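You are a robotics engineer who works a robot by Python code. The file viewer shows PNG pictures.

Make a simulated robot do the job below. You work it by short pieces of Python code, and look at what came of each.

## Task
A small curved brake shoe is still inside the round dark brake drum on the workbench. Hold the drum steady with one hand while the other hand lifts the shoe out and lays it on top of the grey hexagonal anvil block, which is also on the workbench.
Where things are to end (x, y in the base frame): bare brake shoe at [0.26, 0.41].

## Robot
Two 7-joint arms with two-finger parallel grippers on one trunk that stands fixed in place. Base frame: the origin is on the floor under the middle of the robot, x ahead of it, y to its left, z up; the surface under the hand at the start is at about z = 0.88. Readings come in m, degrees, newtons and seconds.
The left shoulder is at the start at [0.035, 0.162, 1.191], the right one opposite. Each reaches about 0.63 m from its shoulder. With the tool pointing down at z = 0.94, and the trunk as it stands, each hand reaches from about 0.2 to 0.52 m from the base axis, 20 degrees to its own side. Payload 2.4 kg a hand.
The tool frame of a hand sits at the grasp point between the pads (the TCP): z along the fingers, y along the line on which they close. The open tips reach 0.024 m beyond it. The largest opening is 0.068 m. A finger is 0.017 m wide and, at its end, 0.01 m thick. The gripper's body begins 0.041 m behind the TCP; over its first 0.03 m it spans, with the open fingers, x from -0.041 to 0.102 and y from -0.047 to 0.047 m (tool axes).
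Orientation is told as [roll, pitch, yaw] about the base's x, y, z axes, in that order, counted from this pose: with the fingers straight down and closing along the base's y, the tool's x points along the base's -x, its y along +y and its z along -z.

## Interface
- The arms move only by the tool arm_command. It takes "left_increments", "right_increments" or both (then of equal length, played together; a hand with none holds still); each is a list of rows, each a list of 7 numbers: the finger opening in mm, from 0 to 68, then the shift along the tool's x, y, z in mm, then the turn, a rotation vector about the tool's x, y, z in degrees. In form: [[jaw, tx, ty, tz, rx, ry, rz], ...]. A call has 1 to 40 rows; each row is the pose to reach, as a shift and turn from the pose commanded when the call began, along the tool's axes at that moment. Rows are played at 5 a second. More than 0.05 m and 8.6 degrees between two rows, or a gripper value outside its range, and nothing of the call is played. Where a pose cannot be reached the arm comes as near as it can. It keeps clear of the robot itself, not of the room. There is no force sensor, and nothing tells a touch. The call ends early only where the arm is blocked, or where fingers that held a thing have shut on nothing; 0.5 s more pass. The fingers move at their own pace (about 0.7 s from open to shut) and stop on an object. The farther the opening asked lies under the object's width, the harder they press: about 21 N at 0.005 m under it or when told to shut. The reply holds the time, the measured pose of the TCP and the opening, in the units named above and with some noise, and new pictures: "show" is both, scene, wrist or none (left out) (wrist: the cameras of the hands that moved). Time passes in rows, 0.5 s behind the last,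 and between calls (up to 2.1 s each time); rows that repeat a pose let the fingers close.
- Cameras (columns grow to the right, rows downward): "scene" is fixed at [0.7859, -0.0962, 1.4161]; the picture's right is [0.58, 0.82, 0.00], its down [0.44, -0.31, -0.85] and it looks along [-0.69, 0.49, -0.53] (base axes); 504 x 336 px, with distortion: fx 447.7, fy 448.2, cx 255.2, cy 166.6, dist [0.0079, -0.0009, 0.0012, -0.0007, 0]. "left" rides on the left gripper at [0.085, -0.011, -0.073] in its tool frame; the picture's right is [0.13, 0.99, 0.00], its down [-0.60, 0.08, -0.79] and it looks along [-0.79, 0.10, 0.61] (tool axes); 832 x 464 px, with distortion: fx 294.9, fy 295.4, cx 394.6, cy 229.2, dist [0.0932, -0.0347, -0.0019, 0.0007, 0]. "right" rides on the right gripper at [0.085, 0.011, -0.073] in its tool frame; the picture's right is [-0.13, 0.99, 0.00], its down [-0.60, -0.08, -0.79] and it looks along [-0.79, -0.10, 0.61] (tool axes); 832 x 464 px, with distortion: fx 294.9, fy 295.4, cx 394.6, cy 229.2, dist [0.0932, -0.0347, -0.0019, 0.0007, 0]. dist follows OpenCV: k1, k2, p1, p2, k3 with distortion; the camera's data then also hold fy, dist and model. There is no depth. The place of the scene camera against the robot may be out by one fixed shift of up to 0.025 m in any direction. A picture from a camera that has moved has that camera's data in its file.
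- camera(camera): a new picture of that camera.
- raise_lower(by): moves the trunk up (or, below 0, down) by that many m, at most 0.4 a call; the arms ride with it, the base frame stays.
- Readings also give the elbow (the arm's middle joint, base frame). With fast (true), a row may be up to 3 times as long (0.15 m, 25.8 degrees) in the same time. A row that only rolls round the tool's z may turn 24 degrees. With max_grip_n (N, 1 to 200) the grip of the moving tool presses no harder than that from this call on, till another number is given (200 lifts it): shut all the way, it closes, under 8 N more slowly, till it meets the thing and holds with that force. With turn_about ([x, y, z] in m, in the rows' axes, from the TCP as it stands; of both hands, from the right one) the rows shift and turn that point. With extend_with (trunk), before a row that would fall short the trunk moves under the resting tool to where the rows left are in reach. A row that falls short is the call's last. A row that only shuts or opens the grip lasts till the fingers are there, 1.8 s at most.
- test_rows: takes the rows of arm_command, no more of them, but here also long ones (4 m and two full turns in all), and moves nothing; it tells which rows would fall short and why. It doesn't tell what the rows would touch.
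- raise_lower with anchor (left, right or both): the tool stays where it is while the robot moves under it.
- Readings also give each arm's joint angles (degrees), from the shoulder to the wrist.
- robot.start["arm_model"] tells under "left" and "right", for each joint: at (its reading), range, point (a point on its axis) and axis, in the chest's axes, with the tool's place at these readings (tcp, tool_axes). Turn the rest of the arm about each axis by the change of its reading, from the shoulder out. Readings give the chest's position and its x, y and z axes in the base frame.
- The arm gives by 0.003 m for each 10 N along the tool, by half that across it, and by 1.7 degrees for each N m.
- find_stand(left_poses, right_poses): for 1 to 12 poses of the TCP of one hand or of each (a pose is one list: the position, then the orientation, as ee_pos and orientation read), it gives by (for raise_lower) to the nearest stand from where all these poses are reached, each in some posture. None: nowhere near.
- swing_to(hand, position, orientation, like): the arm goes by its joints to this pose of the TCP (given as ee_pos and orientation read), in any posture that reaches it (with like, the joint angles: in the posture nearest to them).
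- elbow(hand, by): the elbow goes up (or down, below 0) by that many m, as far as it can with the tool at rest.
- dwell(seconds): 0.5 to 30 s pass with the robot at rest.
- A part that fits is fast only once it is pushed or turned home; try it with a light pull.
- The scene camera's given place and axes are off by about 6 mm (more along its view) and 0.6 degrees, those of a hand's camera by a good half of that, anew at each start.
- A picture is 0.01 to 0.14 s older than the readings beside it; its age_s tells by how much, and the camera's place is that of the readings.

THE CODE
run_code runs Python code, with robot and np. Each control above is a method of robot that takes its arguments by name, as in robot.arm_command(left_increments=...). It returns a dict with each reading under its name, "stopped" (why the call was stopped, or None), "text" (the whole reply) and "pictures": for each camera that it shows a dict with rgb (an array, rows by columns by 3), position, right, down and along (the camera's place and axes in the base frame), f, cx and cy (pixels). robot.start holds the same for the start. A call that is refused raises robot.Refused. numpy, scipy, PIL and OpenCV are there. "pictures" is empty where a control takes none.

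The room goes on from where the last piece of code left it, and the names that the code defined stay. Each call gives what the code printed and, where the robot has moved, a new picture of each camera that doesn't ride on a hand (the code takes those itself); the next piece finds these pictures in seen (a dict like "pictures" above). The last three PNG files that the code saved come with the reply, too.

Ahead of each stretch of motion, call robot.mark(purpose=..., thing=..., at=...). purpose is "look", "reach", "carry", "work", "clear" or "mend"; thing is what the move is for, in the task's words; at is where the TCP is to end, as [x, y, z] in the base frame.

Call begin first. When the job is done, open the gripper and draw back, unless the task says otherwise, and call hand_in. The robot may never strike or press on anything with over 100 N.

Request:
begin()

```text
The code runs in /workdir/runs/start0.
clock: 0.0
left_ee_pos: [0.3023, 0.3207, 1.1797]
left_orientation: [-0.1, 0.0, -0.1]
left_gripper_width: 0.0679
left_joint angles: [-4.8, 123.3, 17.8, 97.5, 123.5, -92.3, 16.0]
left_elbow: [0.0818, 0.3575, 1.3225]
right_ee_pos: [0.322, 0.0576, 1.1221]
right_orientation: [0.0, 0.0, -0.1]
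right_gripper_width: 0.0678
right_joint angles: [109.0, 5.6, -85.2, 87.2, -75.0, 96.8, -96.8]
right_elbow: [0.2677, -0.1586, 1.2559]
trunk travel left (down, up): [-0.404, 0.445]
chest position: [0.0217, 0.0024, 1.1908]
chest axes: [[0.9978, -0.0001, -0.0656], [0.0, 1.0, -0.0023], [0.0656, 0.0023, 0.9978]]
at 0 s; pictures: scene
```

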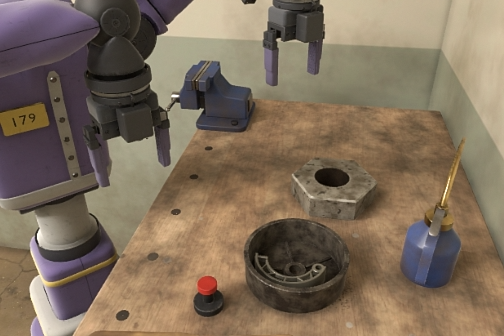

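```python
from PIL import Image
import cv2
print(robot.start.keys())
print(robot.start["arm_model"])
P={}
for c in ["scene","left","right"]:
    r=robot.camera(camera=c)
    p=r["pictures"][c]; P[c]=p
    print(c,{k:v for k,v in p.items() if k!='rgb'})
Image.fromarray(P["scene"]["rgb"]).resize((1512,1008),Image.LANCZOS).save("scene.png")
Image.fromarray(P["left"]["rgb"]).resize((1664,928),Image.LANCZOS).save("left.png")
Image.fromarray(P["right"]["rgb"]).resize((1664,928),Image.LANCZOS).save("right.png")
```

```text
dict_keys(['stopped', 'text', 'clock', 'left_ee_pos', 'left_orientation', 'left_gripper_width', 'left_joint angles', 'left_elbow', 'right_ee_pos', 'right_orientation', 'right_gripper_width', 'right_joint angles', 'right_elbow', 'trunk travel left (down, up)', 'chest position', 'chest axes', 'pictures', 'arm_model'])
{'left': {'at': [-4.81, 123.27, 17.81, 97.54, 123.49, -92.28, 16.05], 'range': [[-66.0, 170.0], [-23.0, 147.0], [-147.0, 147.0], [2.0, 144.0], [-164.0, 164.0], [-115.0, 115.0], [-172.0, 172.0]], 'point': [[0.0149, 0.0984, 0.0003], [0.0149, 0.1595, 0.0005], [0.018, 0.2194, 0.0398], [0.0507, 0.3548, 0.1364], [0.1227, 0.3564, 0.1587], [0.2661, 0.315, 0.1745], [0.2699, 0.3152, 0.1196]], 'axis': [[0.0001, -1.0, -0.0023], [0.9968, 0.0003, -0.0796], [-0.0435, -0.8349, -0.5487], [0.2414, 0.5242, -0.8167], [-0.9554, 0.2761, -0.1052], [-0.2753, -0.9611, -0.0226], [-0.0693, -0.0036, 0.9976]], 'slides': [False, False, False, False, False, False, False], 'tcp': [0.2776, 0.3156, 0.0089], 'tool_axes': [[-0.9976, -0.0003, -0.0693], [-0.0005, 1.0, 0.0036], [0.0693, 0.0036, -0.9976]]}, 'right': {'at': [109.02, 5.6, -85.19, 87.2, -74.97, 96.77, -96.83], 'range': [[-66.0, 170.0], [-23.0, 147.0], [-147.0, 147.0], [2.0, 144.0], [-164.0, 164.0], [-115.0, 115.0], [-172.0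, 172.0]], 'point': [[0.0149, -0.1038, -0.0001], [0.0149, -0.1649, -0.0003], [0.0824, -0.172, 0.0233], [0.2414, -0.1624, 0.0812], [0.2736, -0.0966, 0.0988], [0.2901, 0.0513, 0.1182], [0.2939, 0.0515, 0.0633]], 'axis': [[0.0001, -1.0, -0.0023], [0.3299, 0.0022, -0.944], [0.9395, -0.0981, 0.3281], [-0.3364, -0.0856, 0.9378], [0.1096, 0.9855, 0.1293], [-0.9906, 0.1191, -0.0679], [0.0688, 0.0037, -0.9976]], 'slides': [False, False, False, False, False, False, False], 'tcp': [0.3015, 0.0519, -0.0474], 'tool_axes': [[-0.9976, 0.0002, -0.0688], [-0.0001, 1.0, 0.0037], [0.0688, 0.0037, -0.9976]]}}
scene {'position': array([ 0.7859, -0.0962,  1.4161]), 'right': array([0.576 , 0.8174, 0.    ]), 'down': array([ 0.4355, -0.3068, -0.8463]), 'along': array([-0.6918,  0.4875, -0.5327]), 'f': 447.7, 'cx': 255.2, 'cy': 166.6, 'fy': 448.2, 'dist': array([ 0.0079, -0.0009,  0.0012, -0.0007,  0.    ]), 'model': 'radial', 'age_s': 0.021}
left {'position': array([0.2187, 0.3092, 1.2534]), 'right': array([-1.292e-01,  9.916e-01,  2.000e-04]), 'down': array([0.6036, 0.0785, 0.7934]), 'along': array([ 0.7868,  0.1026, -0.6087]), 'f': 294.9, 'cx': 394.6, 'cy': 229.2, 'fy': 295.4, 'dist': array([ 0.0932, -0.0347, -0.0019,  0.0007,  0.    ]), 'model': 'radial', 'age_s': 0.037}
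right {'position': array([0.2378, 0.0673, 1.1967]), 'right': array([ 1.303e-01,  9.915e-01, -1.000e-04]), 'down': array([ 0.6047, -0.0794,  0.7925]), 'along': array([ 0.7857, -0.1032, -0.6099]), 'f': 294.9, 'cx': 394.6, 'cy': 229.2, 'fy': 295.4, 'dist': array([ 0.0932, -0.0347, -0.0019,  0.0007,  0.    ]), 'model': 'radial', 'age_s': 0.029}
at 0 s; pictures: scene.png, left.png, right.png
```

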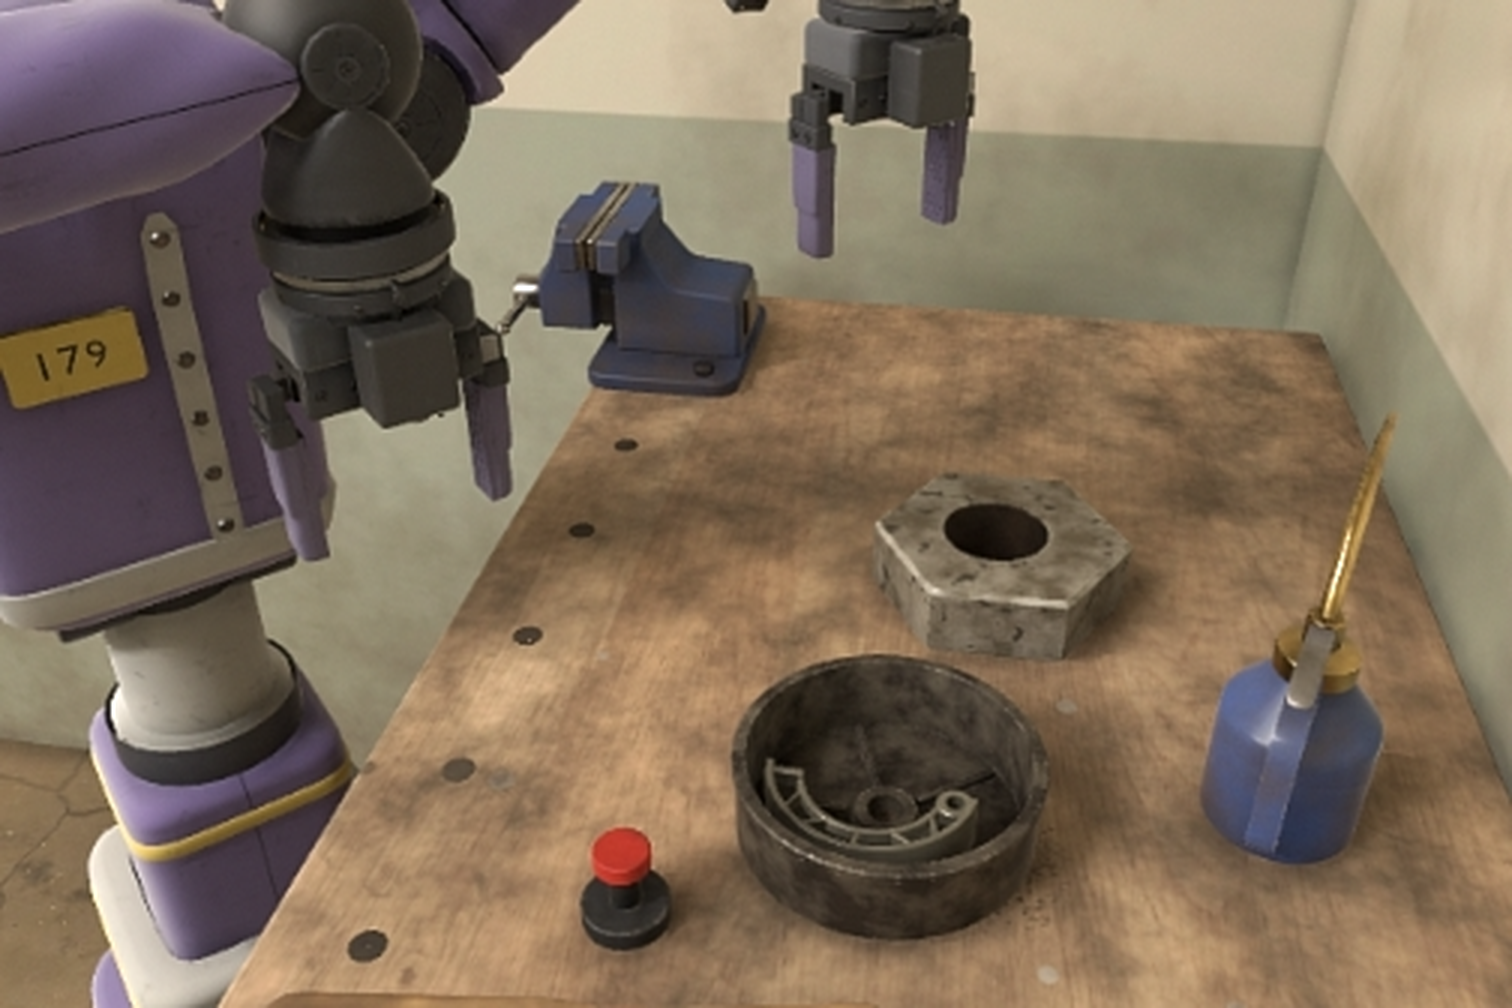

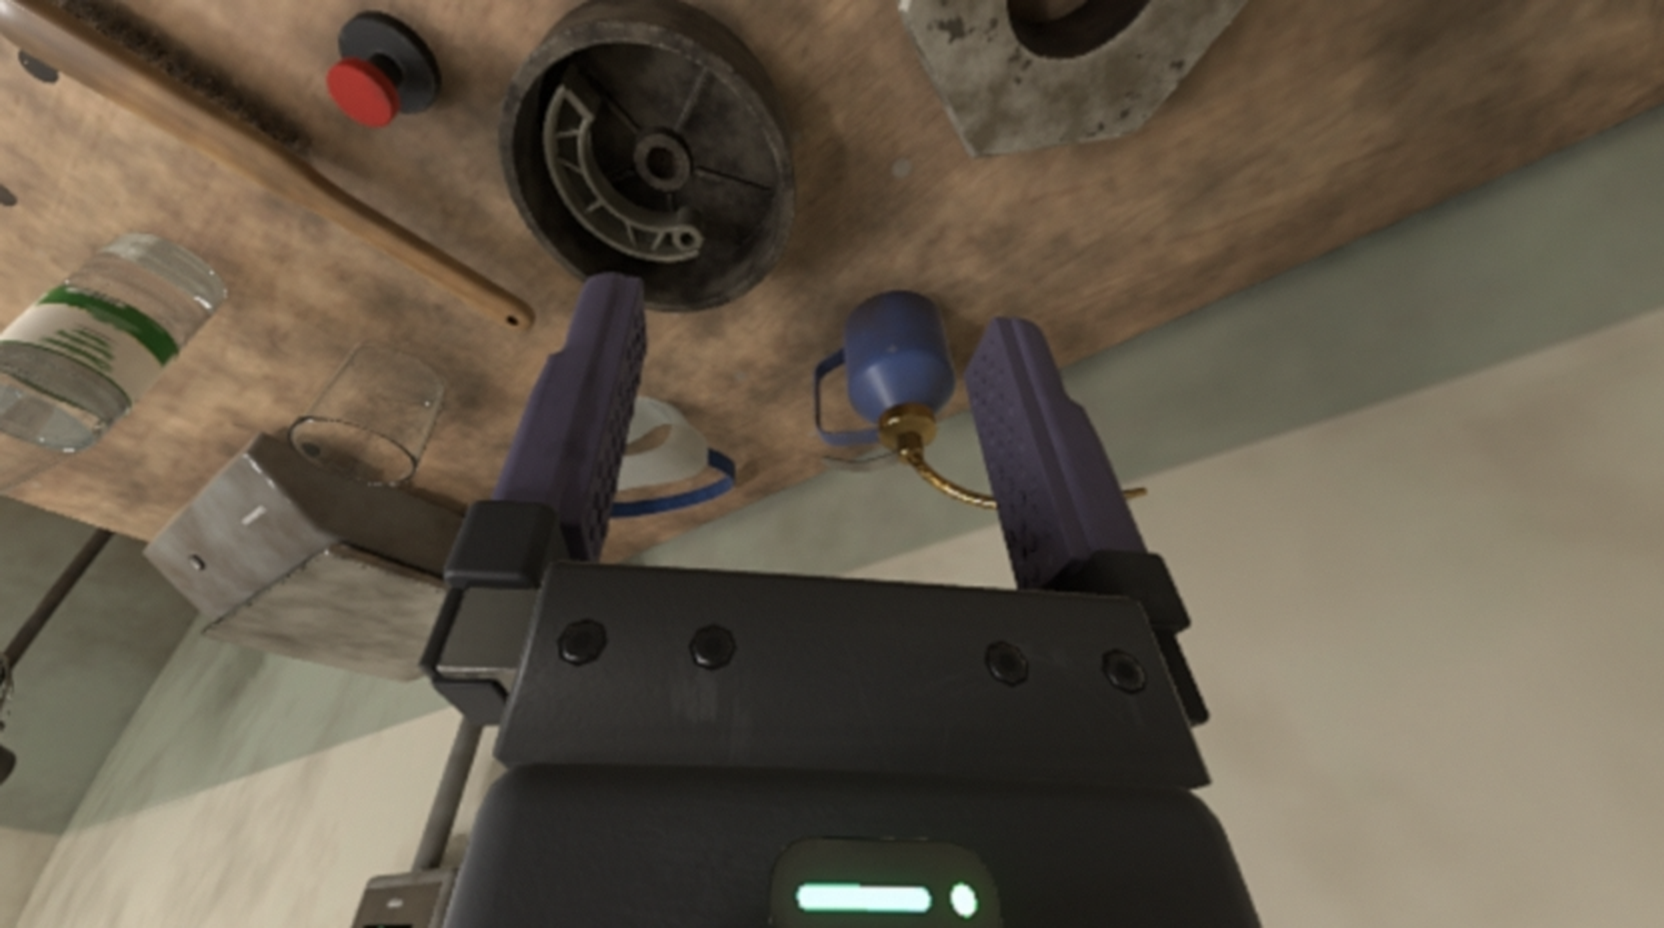

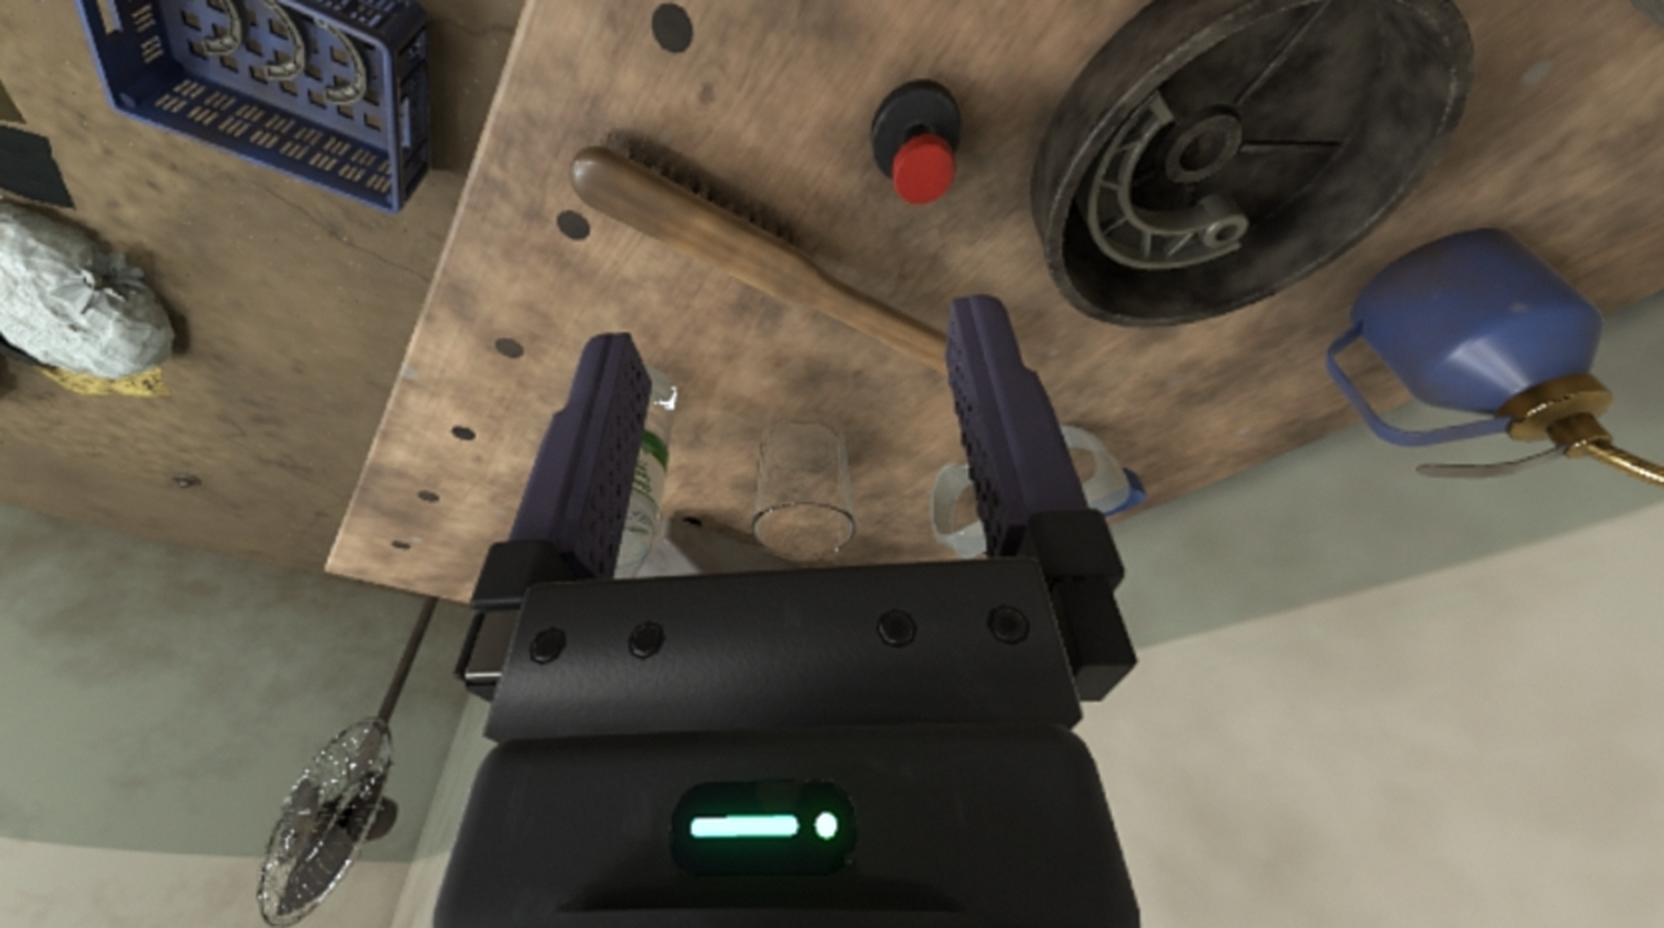

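```python
def Kd(p): return np.array([[p['f'],0,p['cx']],[0,p['fy'],p['cy']],[0,0,1.]]), np.array(p['dist'],float)
def Rc(p):
    R=np.array([p['right'],p['down'],p['along']],float)
    u,s,vt=np.linalg.svd(R); return u@vt
def ray(p,uv):
    K,d=Kd(p)
    n=cv2.undistortPointsIter(np.array(uv,float).reshape(-1,1,2),K,d,None,None,(3,100,1e-9)).reshape(-1,2)
    v=np.c_[n,np.ones(len(n))]@Rc(p)
    return v/np.linalg.norm(v,axis=1,keepdims=True)
def onz(p,uv,z):
    v=ray(p,uv); o=np.array(p['position'])
    return o+v*((z-o[2])/v[:,2:3])
def proj(p,X):
    K,d=Kd(p)
    Xc=(np.array(X,float).reshape(-1,3)-p['position'])@Rc(p).T
    return cv2.projectPoints(Xc.reshape(-1,1,3),np.zeros(3),np.zeros(3),K,d)[0].reshape(-1,2)
def tri(obs):
    A=np.zeros((3,3));b=np.zeros(3);L=[]
    for p,uv in obs:
        v=ray(p,uv)[0];M=np.eye(3)-np.outer(v,v);A+=M;b+=M@p['position'];L.append((M,p['position']))
    X=np.linalg.solve(A,b)
    return X,[round(float(np.linalg.norm(M@(X-o))),4) for M,o in L]
def crop(p,x0,y0,x1,y1,s,name,gamma=0.7,grid=20,pts=None):
    im=p['rgb'][y0:y1,x0:x1]
    im=(255*(im/255.)**gamma).astype(np.uint8)
    im=cv2.resize(im,None,fx=s,fy=s,interpolation=cv2.INTER_CUBIC)
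    f=lambda x,y:(int(round((x-x0+.5)*s-.5)),int(round((y-y0+.5)*s-.5)))
    if grid:
        for x in range((x0//grid+1)*grid,x1,grid):
            a=f(x,y0);cv2.line(im,(a[0],0),(a[0],10),(255,255,0),1);cv2.putText(im,str(x),(a[0]-12,24),0,.45,(255,255,0),1)
        for y in range((y0//grid+1)*grid,y1,grid):
            a=f(x0,y);cv2.line(im,(0,a[1]),(10,a[1]),(255,255,0),1);cv2.putText(im,str(y),(12,a[1]+4),0,.45,(255,255,0),1)
        for x in range((x0//grid+1)*grid,x1,grid):
            for y in range((y0//grid+1)*grid,y1,grid):
                cv2.circle(im,f(x,y),1,(0,255,255),-1)
    if pts is not None:
        for q in pts: cv2.circle(im,f(*q),2,(255,0,0),-1)
    Image.fromarray(im).save(name)
def ortho(p,z,x0,x1,y0,y1,res=0.0005,gamma=0.7):
    xs=np.arange(x1,x0,-res);ys=np.arange(y1,y0,-res)
    X,Y=np.meshgrid(xs,ys,indexing='ij')
    uv=proj(p,np.c_[X.ravel(),Y.ravel(),np.full(X.size,z)]).reshape(X.shape+(2,)).astype(np.float32)
    im=cv2.remap(p['rgb'],uv[...,0],uv[...,1],cv2.INTER_CUBIC)
    im=(255*(im/255.)**gamma).astype(np.uint8)
    for x in np.arange(np.ceil(x0/.05)*.05,x1,.05):
        r=int((x1-x)/res);cv2.line(im,(0,r),(im.shape[1],r),(0,255,255),1);cv2.putText(im,'x%.2f'%x,(2,r-2),0,.4,(255,255,0),1)
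    for y in np.arange(np.ceil(y0/.05)*.05,y1,.05):
        c=int((y1-y)/res);cv2.line(im,(c,0),(c,im.shape[0]),(0,255,255),1);cv2.putText(im,'y%.2f'%y,(c+2,12),0,.4,(255,255,0),1)
    return im
crop(P['scene'],180,140,400,330,6,'a.png')
crop(P['left'],230,0,420,170,7,'b.png')
crop(P['right'],500,0,750,180,6,'c.png')
```

```text
at 0 s; pictures: a.png, b.png, c.png
```

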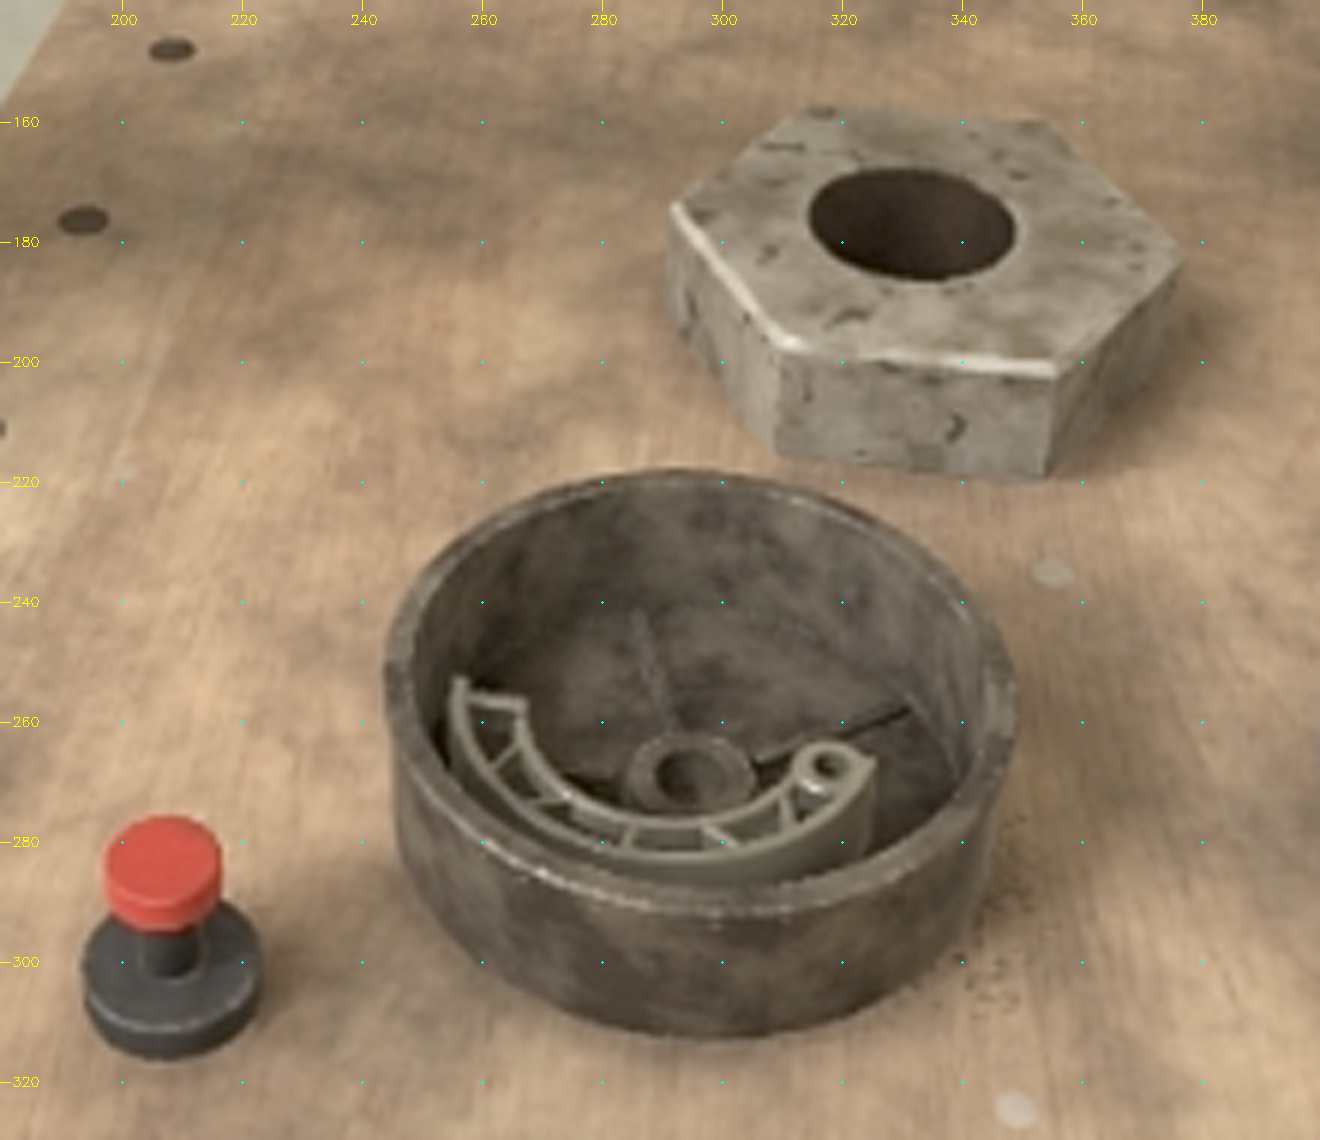

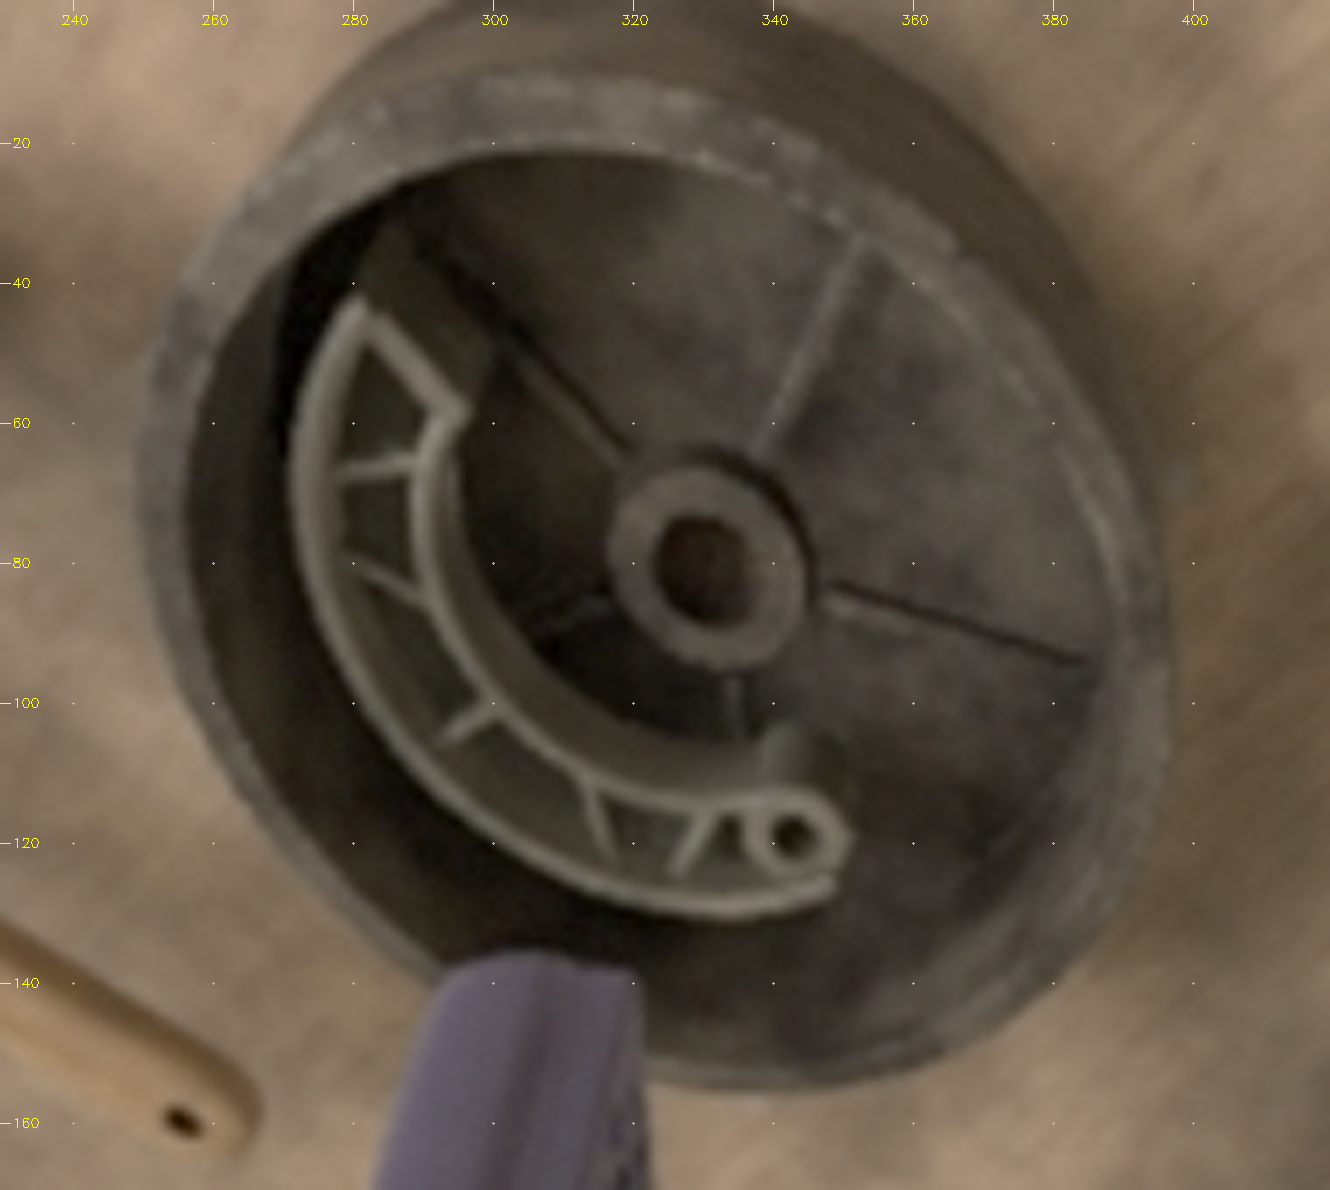

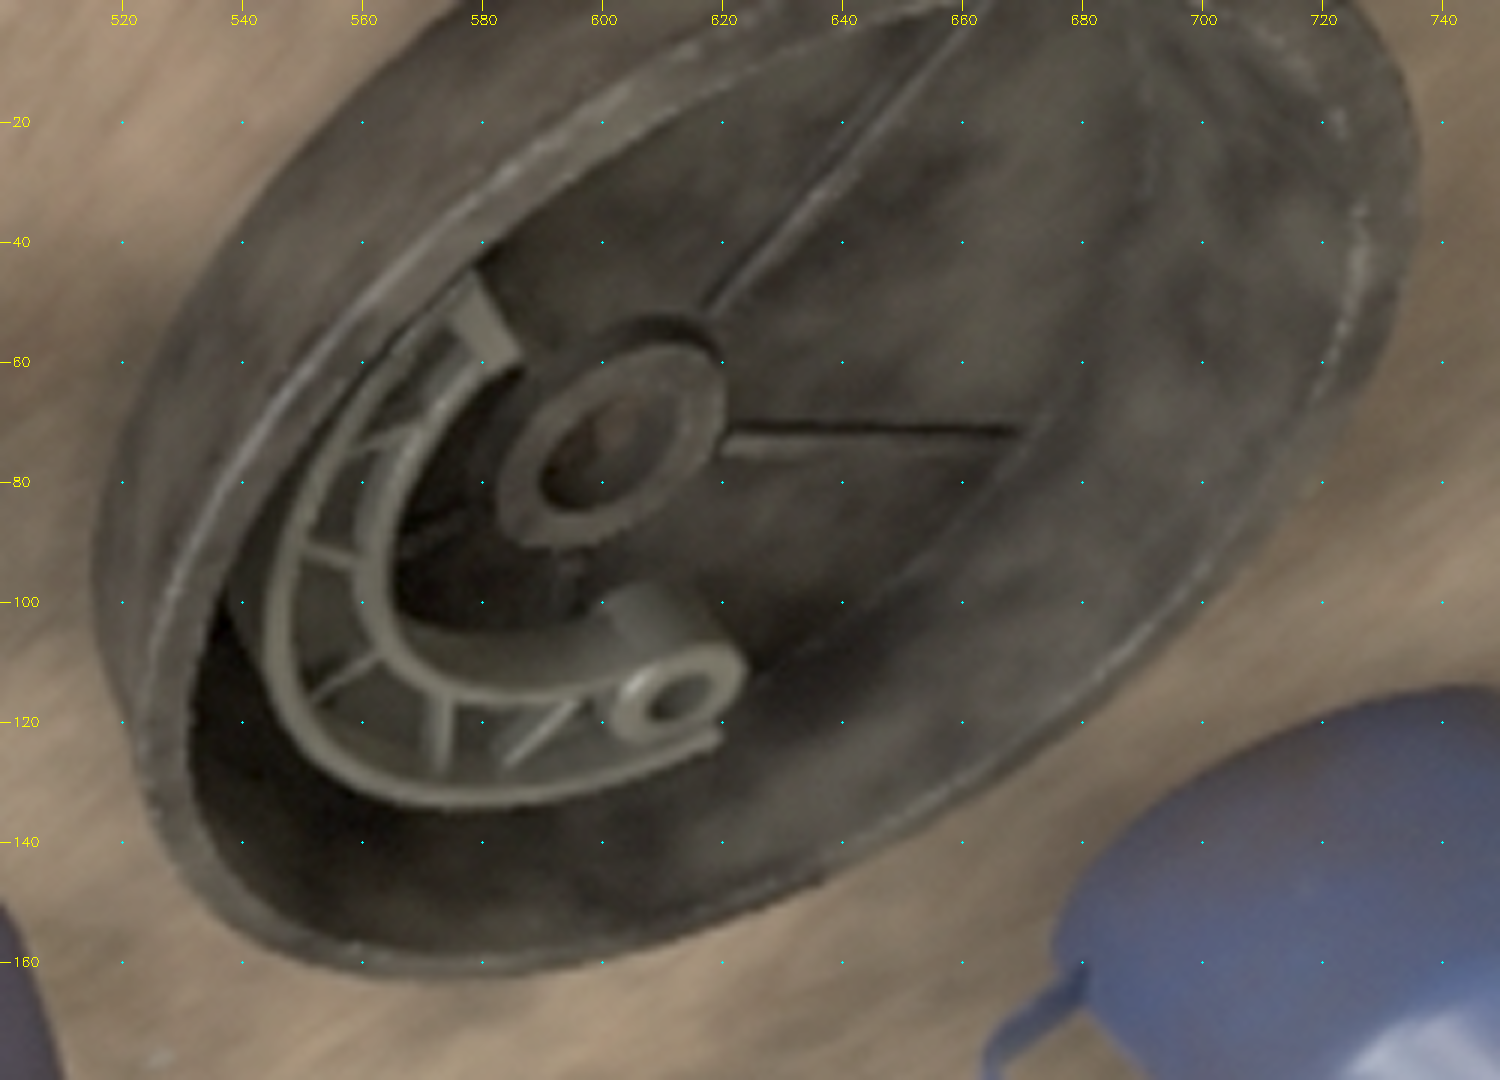

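```python
def cv(x0,y0,s): return lambda X,Y:(x0+(X+.5)/s-.5,y0+(Y+.5)/s-.5)
S=cv(180,140,6);L=cv(230,0,7);Rr=cv(500,0,6);F2=cv(0,0,2);F3=cv(0,0,3)
feat={'eye':(S(828,766),L(793,836),Rr(680,694)),
'tip':(S(872,762),L(833,880),Rr(718,738)),
'incorner':(S(522,702),L(468,412),Rr(520,358)),
'hub':(S(689,773),L(704,568),Rr(610,446)),
'rib4in':(S(703,826),L(497,708),Rr(385,655)),
'button':(S(163,862),F2(360,94),Rr(0,0) if 0 else F2(923,172)),
'spot':(S(1053,573),F2(902,167),F2(1535,72)),
'spot2':(S(1016,1109),F2(742,376),F2(1243,432)),
}
for k,(a,b,c) in feat.items():
    X,e=tri([(P['left'],b),(P['right'],c)])
    X3,e3=tri([(P['scene'],a),(P['left'],b),(P['right'],c)])
    print(k,X.round(4),e,X3.round(4),e3,(proj(P['scene'],X)[0]-a).round(1))
ims=[ortho(P[c],0.88,0.1,0.6,-0.1,0.6,0.001) for c in P]
Image.fromarray(np.vstack(ims)).save('a.png')
```

```text
eye [0.4495 0.2709 0.903 ] [0.0017, 0.0017] [0.4376 0.2674 0.9195] [0.004, 0.0056, 0.0072] [ 7.2 14.1]
tip [0.4561 0.2785 0.9065] [0.0024, 0.0024] [0.4445 0.275  0.9221] [0.004, 0.0053, 0.0073] [ 6.7 13.6]
incorner [0.3851 0.2221 0.9038] [0.0028, 0.0028] [0.3756 0.2193 0.9203] [0.005, 0.0071, 0.0068] [ 7.2 12.7]
hub [0.4144 0.254  0.8816] [0.002, 0.002] [0.404  0.2509 0.8991] [0.0041, 0.0058, 0.0072] [ 6.2 13.5]
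rib4in [0.4342 0.2195 0.9012] [0.0023, 0.0023] [0.4283 0.2229 0.9138] [0.0096, 0.0038, 0.0087] [-4.6 13.5]
button [0.3857 0.1108 0.9163] [0.0022, 0.0022] [0.3773 0.1118 0.93  ] [0.0049, 0.0067, 0.0046] [ 5.7 12.5]
spot [0.4067 0.4069 0.865 ] [0.0027, 0.0027] [0.3951 0.396  0.8874] [0.0053, 0.0055, 0.0095] [ 7.9 13.8]
spot2 [0.5503 0.3104 0.9416] [0.0167, 0.0167] [0.5387 0.2837 0.935 ] [0.0514, 0.0309, 0.0322] [ 49.9 -30.3]
at 0 s; pictures: a.png
```

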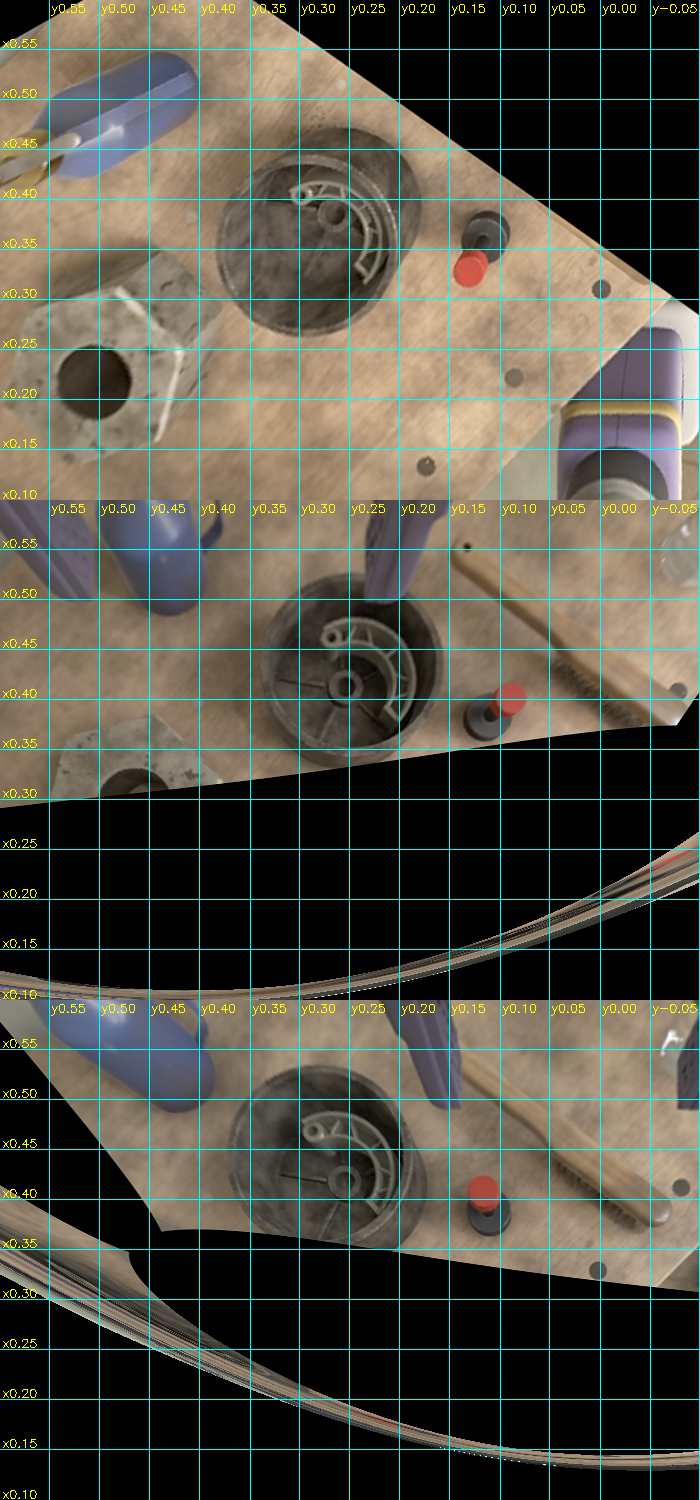

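```python
def avg(c,n=5):
    ps=[];rs=[]
    for i in range(n):
        r=robot.camera(camera=c);ps.append(r['pictures'][c]);rs.append(r)
    p=dict(ps[0]);p['rgb']=np.mean([q['rgb'] for q in ps],0).round().astype(np.uint8)
    for k in ['position','right','down','along']: p[k]=np.mean([q[k] for q in ps],0)
    return p,rs
for c in P:
    P[c],rs=avg(c,4)
    print(c,[q['pictures'][c]['position'] for q in rs])
print(rs[0]['text'])
crop(P['scene'],70,90,190,200,9,'a.png',grid=10)
crop(P['scene'],245,0,345,100,10,'b.png',grid=10)
crop(P['left'],230,110,620,330,4,'c.png',grid=20)
```

```text
scene [array([ 0.7859, -0.0962,  1.4161]), array([ 0.7859, -0.0962,  1.4161]), array([ 0.7859, -0.0962,  1.4161]), array([ 0.7859, -0.0962,  1.4161])]
left [array([0.2187, 0.3092, 1.2534]), array([0.2187, 0.3092, 1.2534]), array([0.2187, 0.3092, 1.2534]), array([0.2187, 0.3092, 1.2534])]
right [array([0.2378, 0.0673, 1.1967]), array([0.2378, 0.0673, 1.1967]), array([0.2378, 0.0673, 1.1967]), array([0.2378, 0.0673, 1.1967])]
taken
at 0 s; pictures: a.png, b.png, c.png
```

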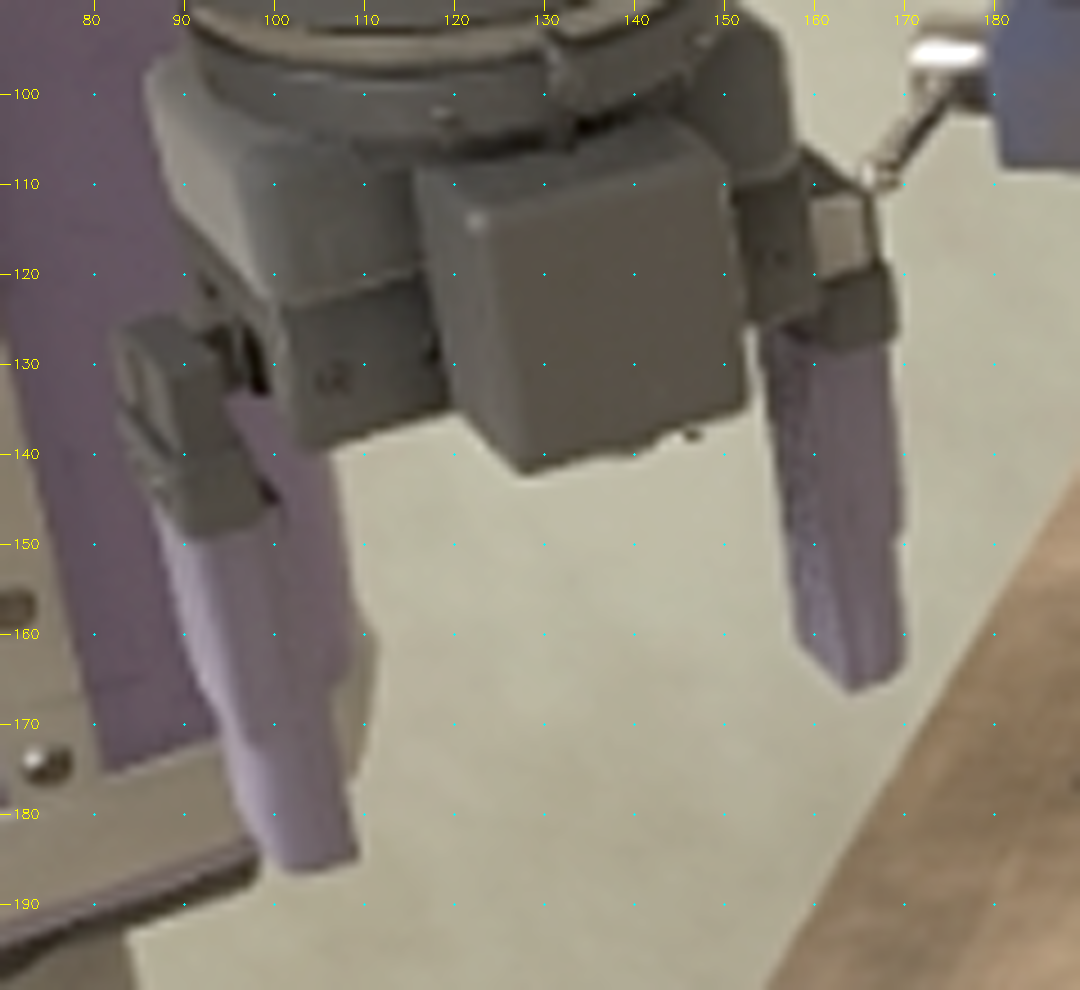

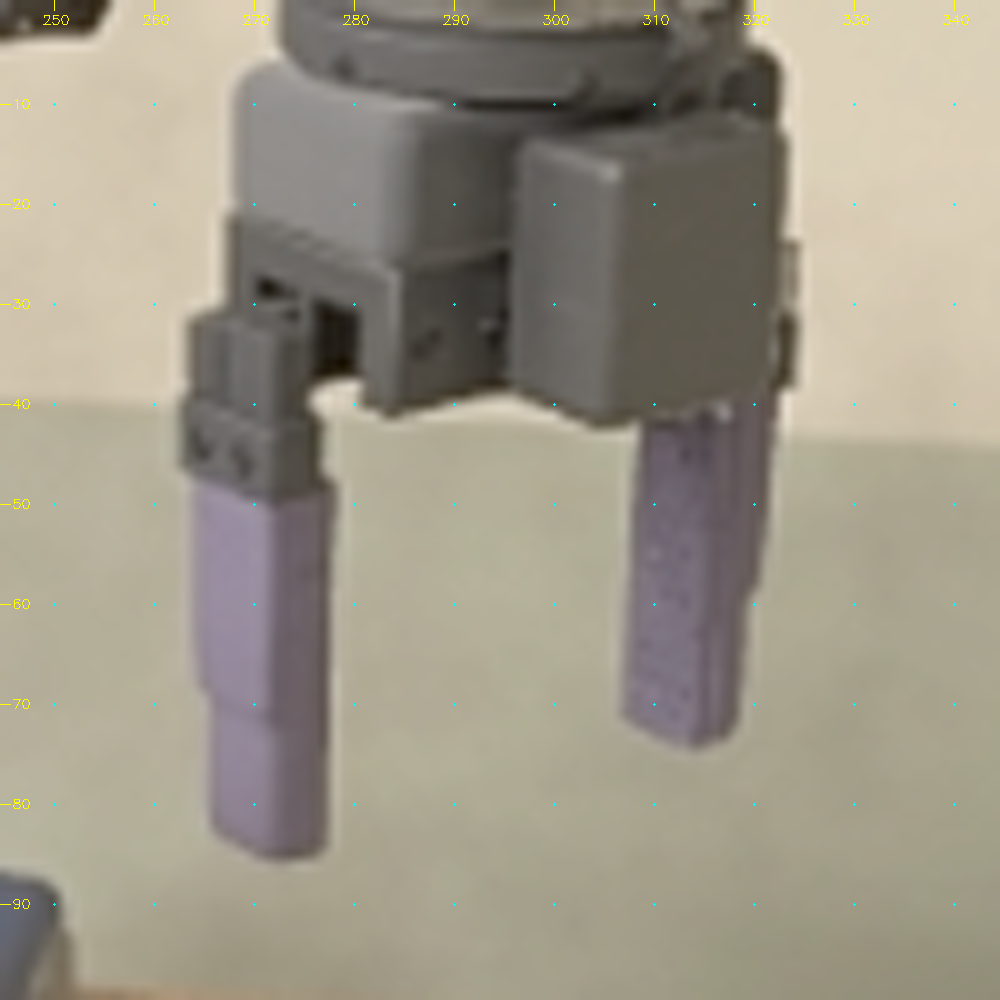

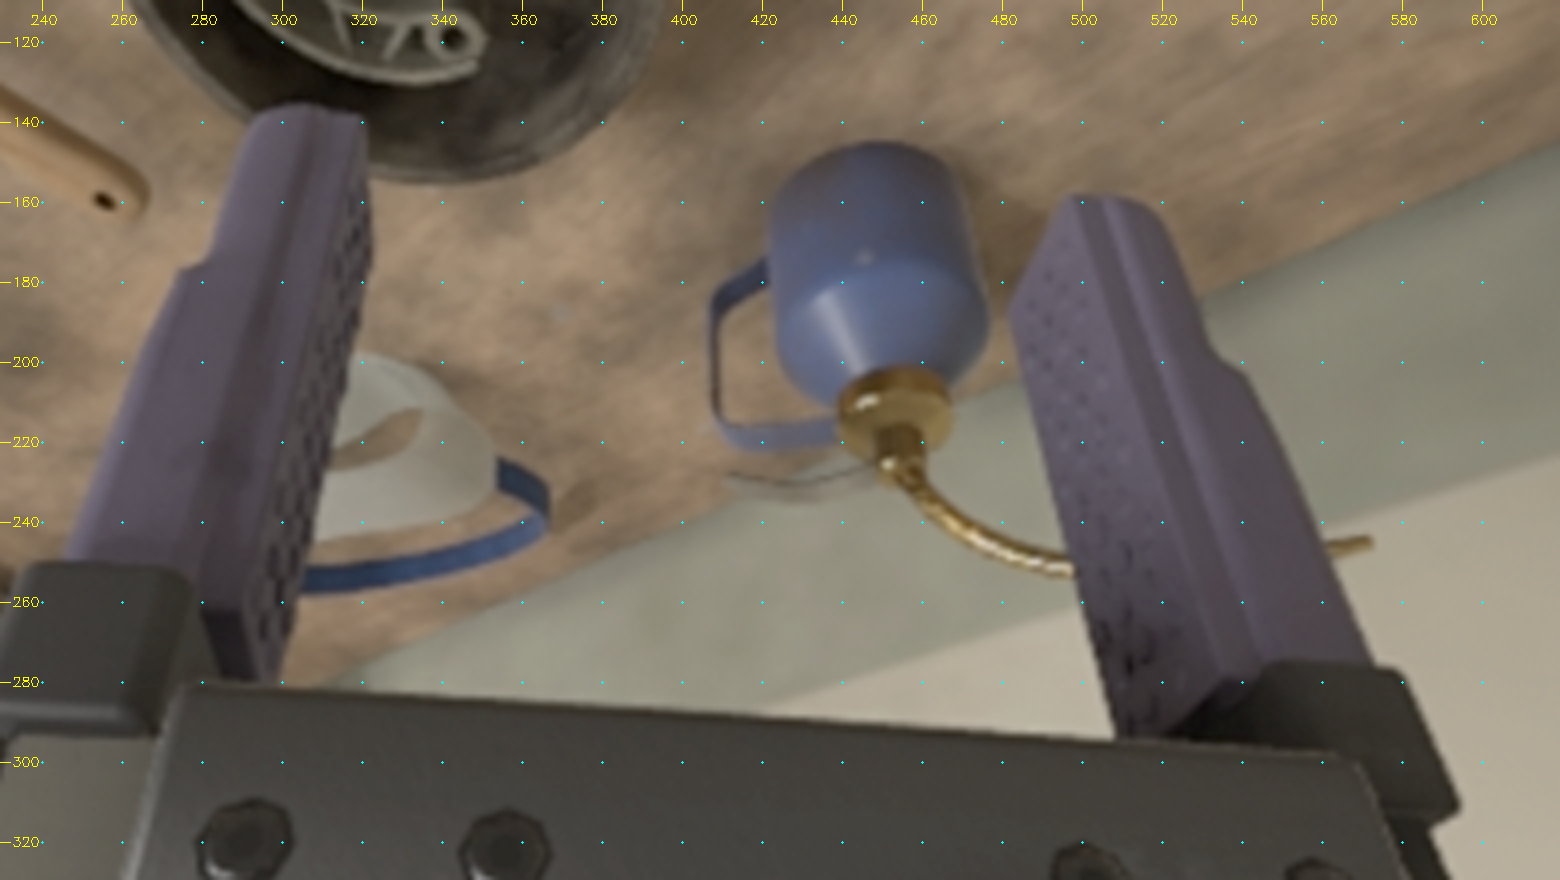

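```python
from scipy.spatial.transform import Rotation as Rot
R0=np.diag([-1.,1,-1])
def Rtool(o): return Rot.from_euler('xyz',o,degrees=True).as_matrix()@R0
def ori(R): return Rot.from_matrix(R@R0).as_euler('xyz',degrees=True)
st=robot.start
T={h:(np.array(st[h+'_ee_pos']),Rtool(st[h+'_orientation'])) for h in ['left','right']}
tips=np.array([[sx*.0085,sy*.034,.024] for sy in(-1,1) for sx in(-1,1)])
for h in T:
    W=T[h][0]+tips@T[h][1].T
    print(h,'scene',proj(P['scene'],W).round(1).tolist(),'own',proj(P[h],W).round(1).tolist())
crop(P['right'],180,0,570,290,4,'a.png',grid=20)
crop(P['left'],420,0,660,110,6,'b.png',grid=20)
crop(P['left'],0,0,280,180,5,'c.png',grid=20)
```

```text
left scene [[282.1, 95.3], [275.0, 91.6], [317.0, 85.3], [309.7, 81.9]] own [[315.8, 174.6], [312.1, 141.5], [466.7, 189.1], [480.3, 159.6]]
right scene [[119.4, 194.8], [114.4, 188.2], [170.6, 176.9], [164.8, 171.1]] own [[327.1, 188.8], [314.2, 159.4], [477.2, 174.3], [481.6, 141.3]]
at 0 s; pictures: a.png, b.png, c.png
```

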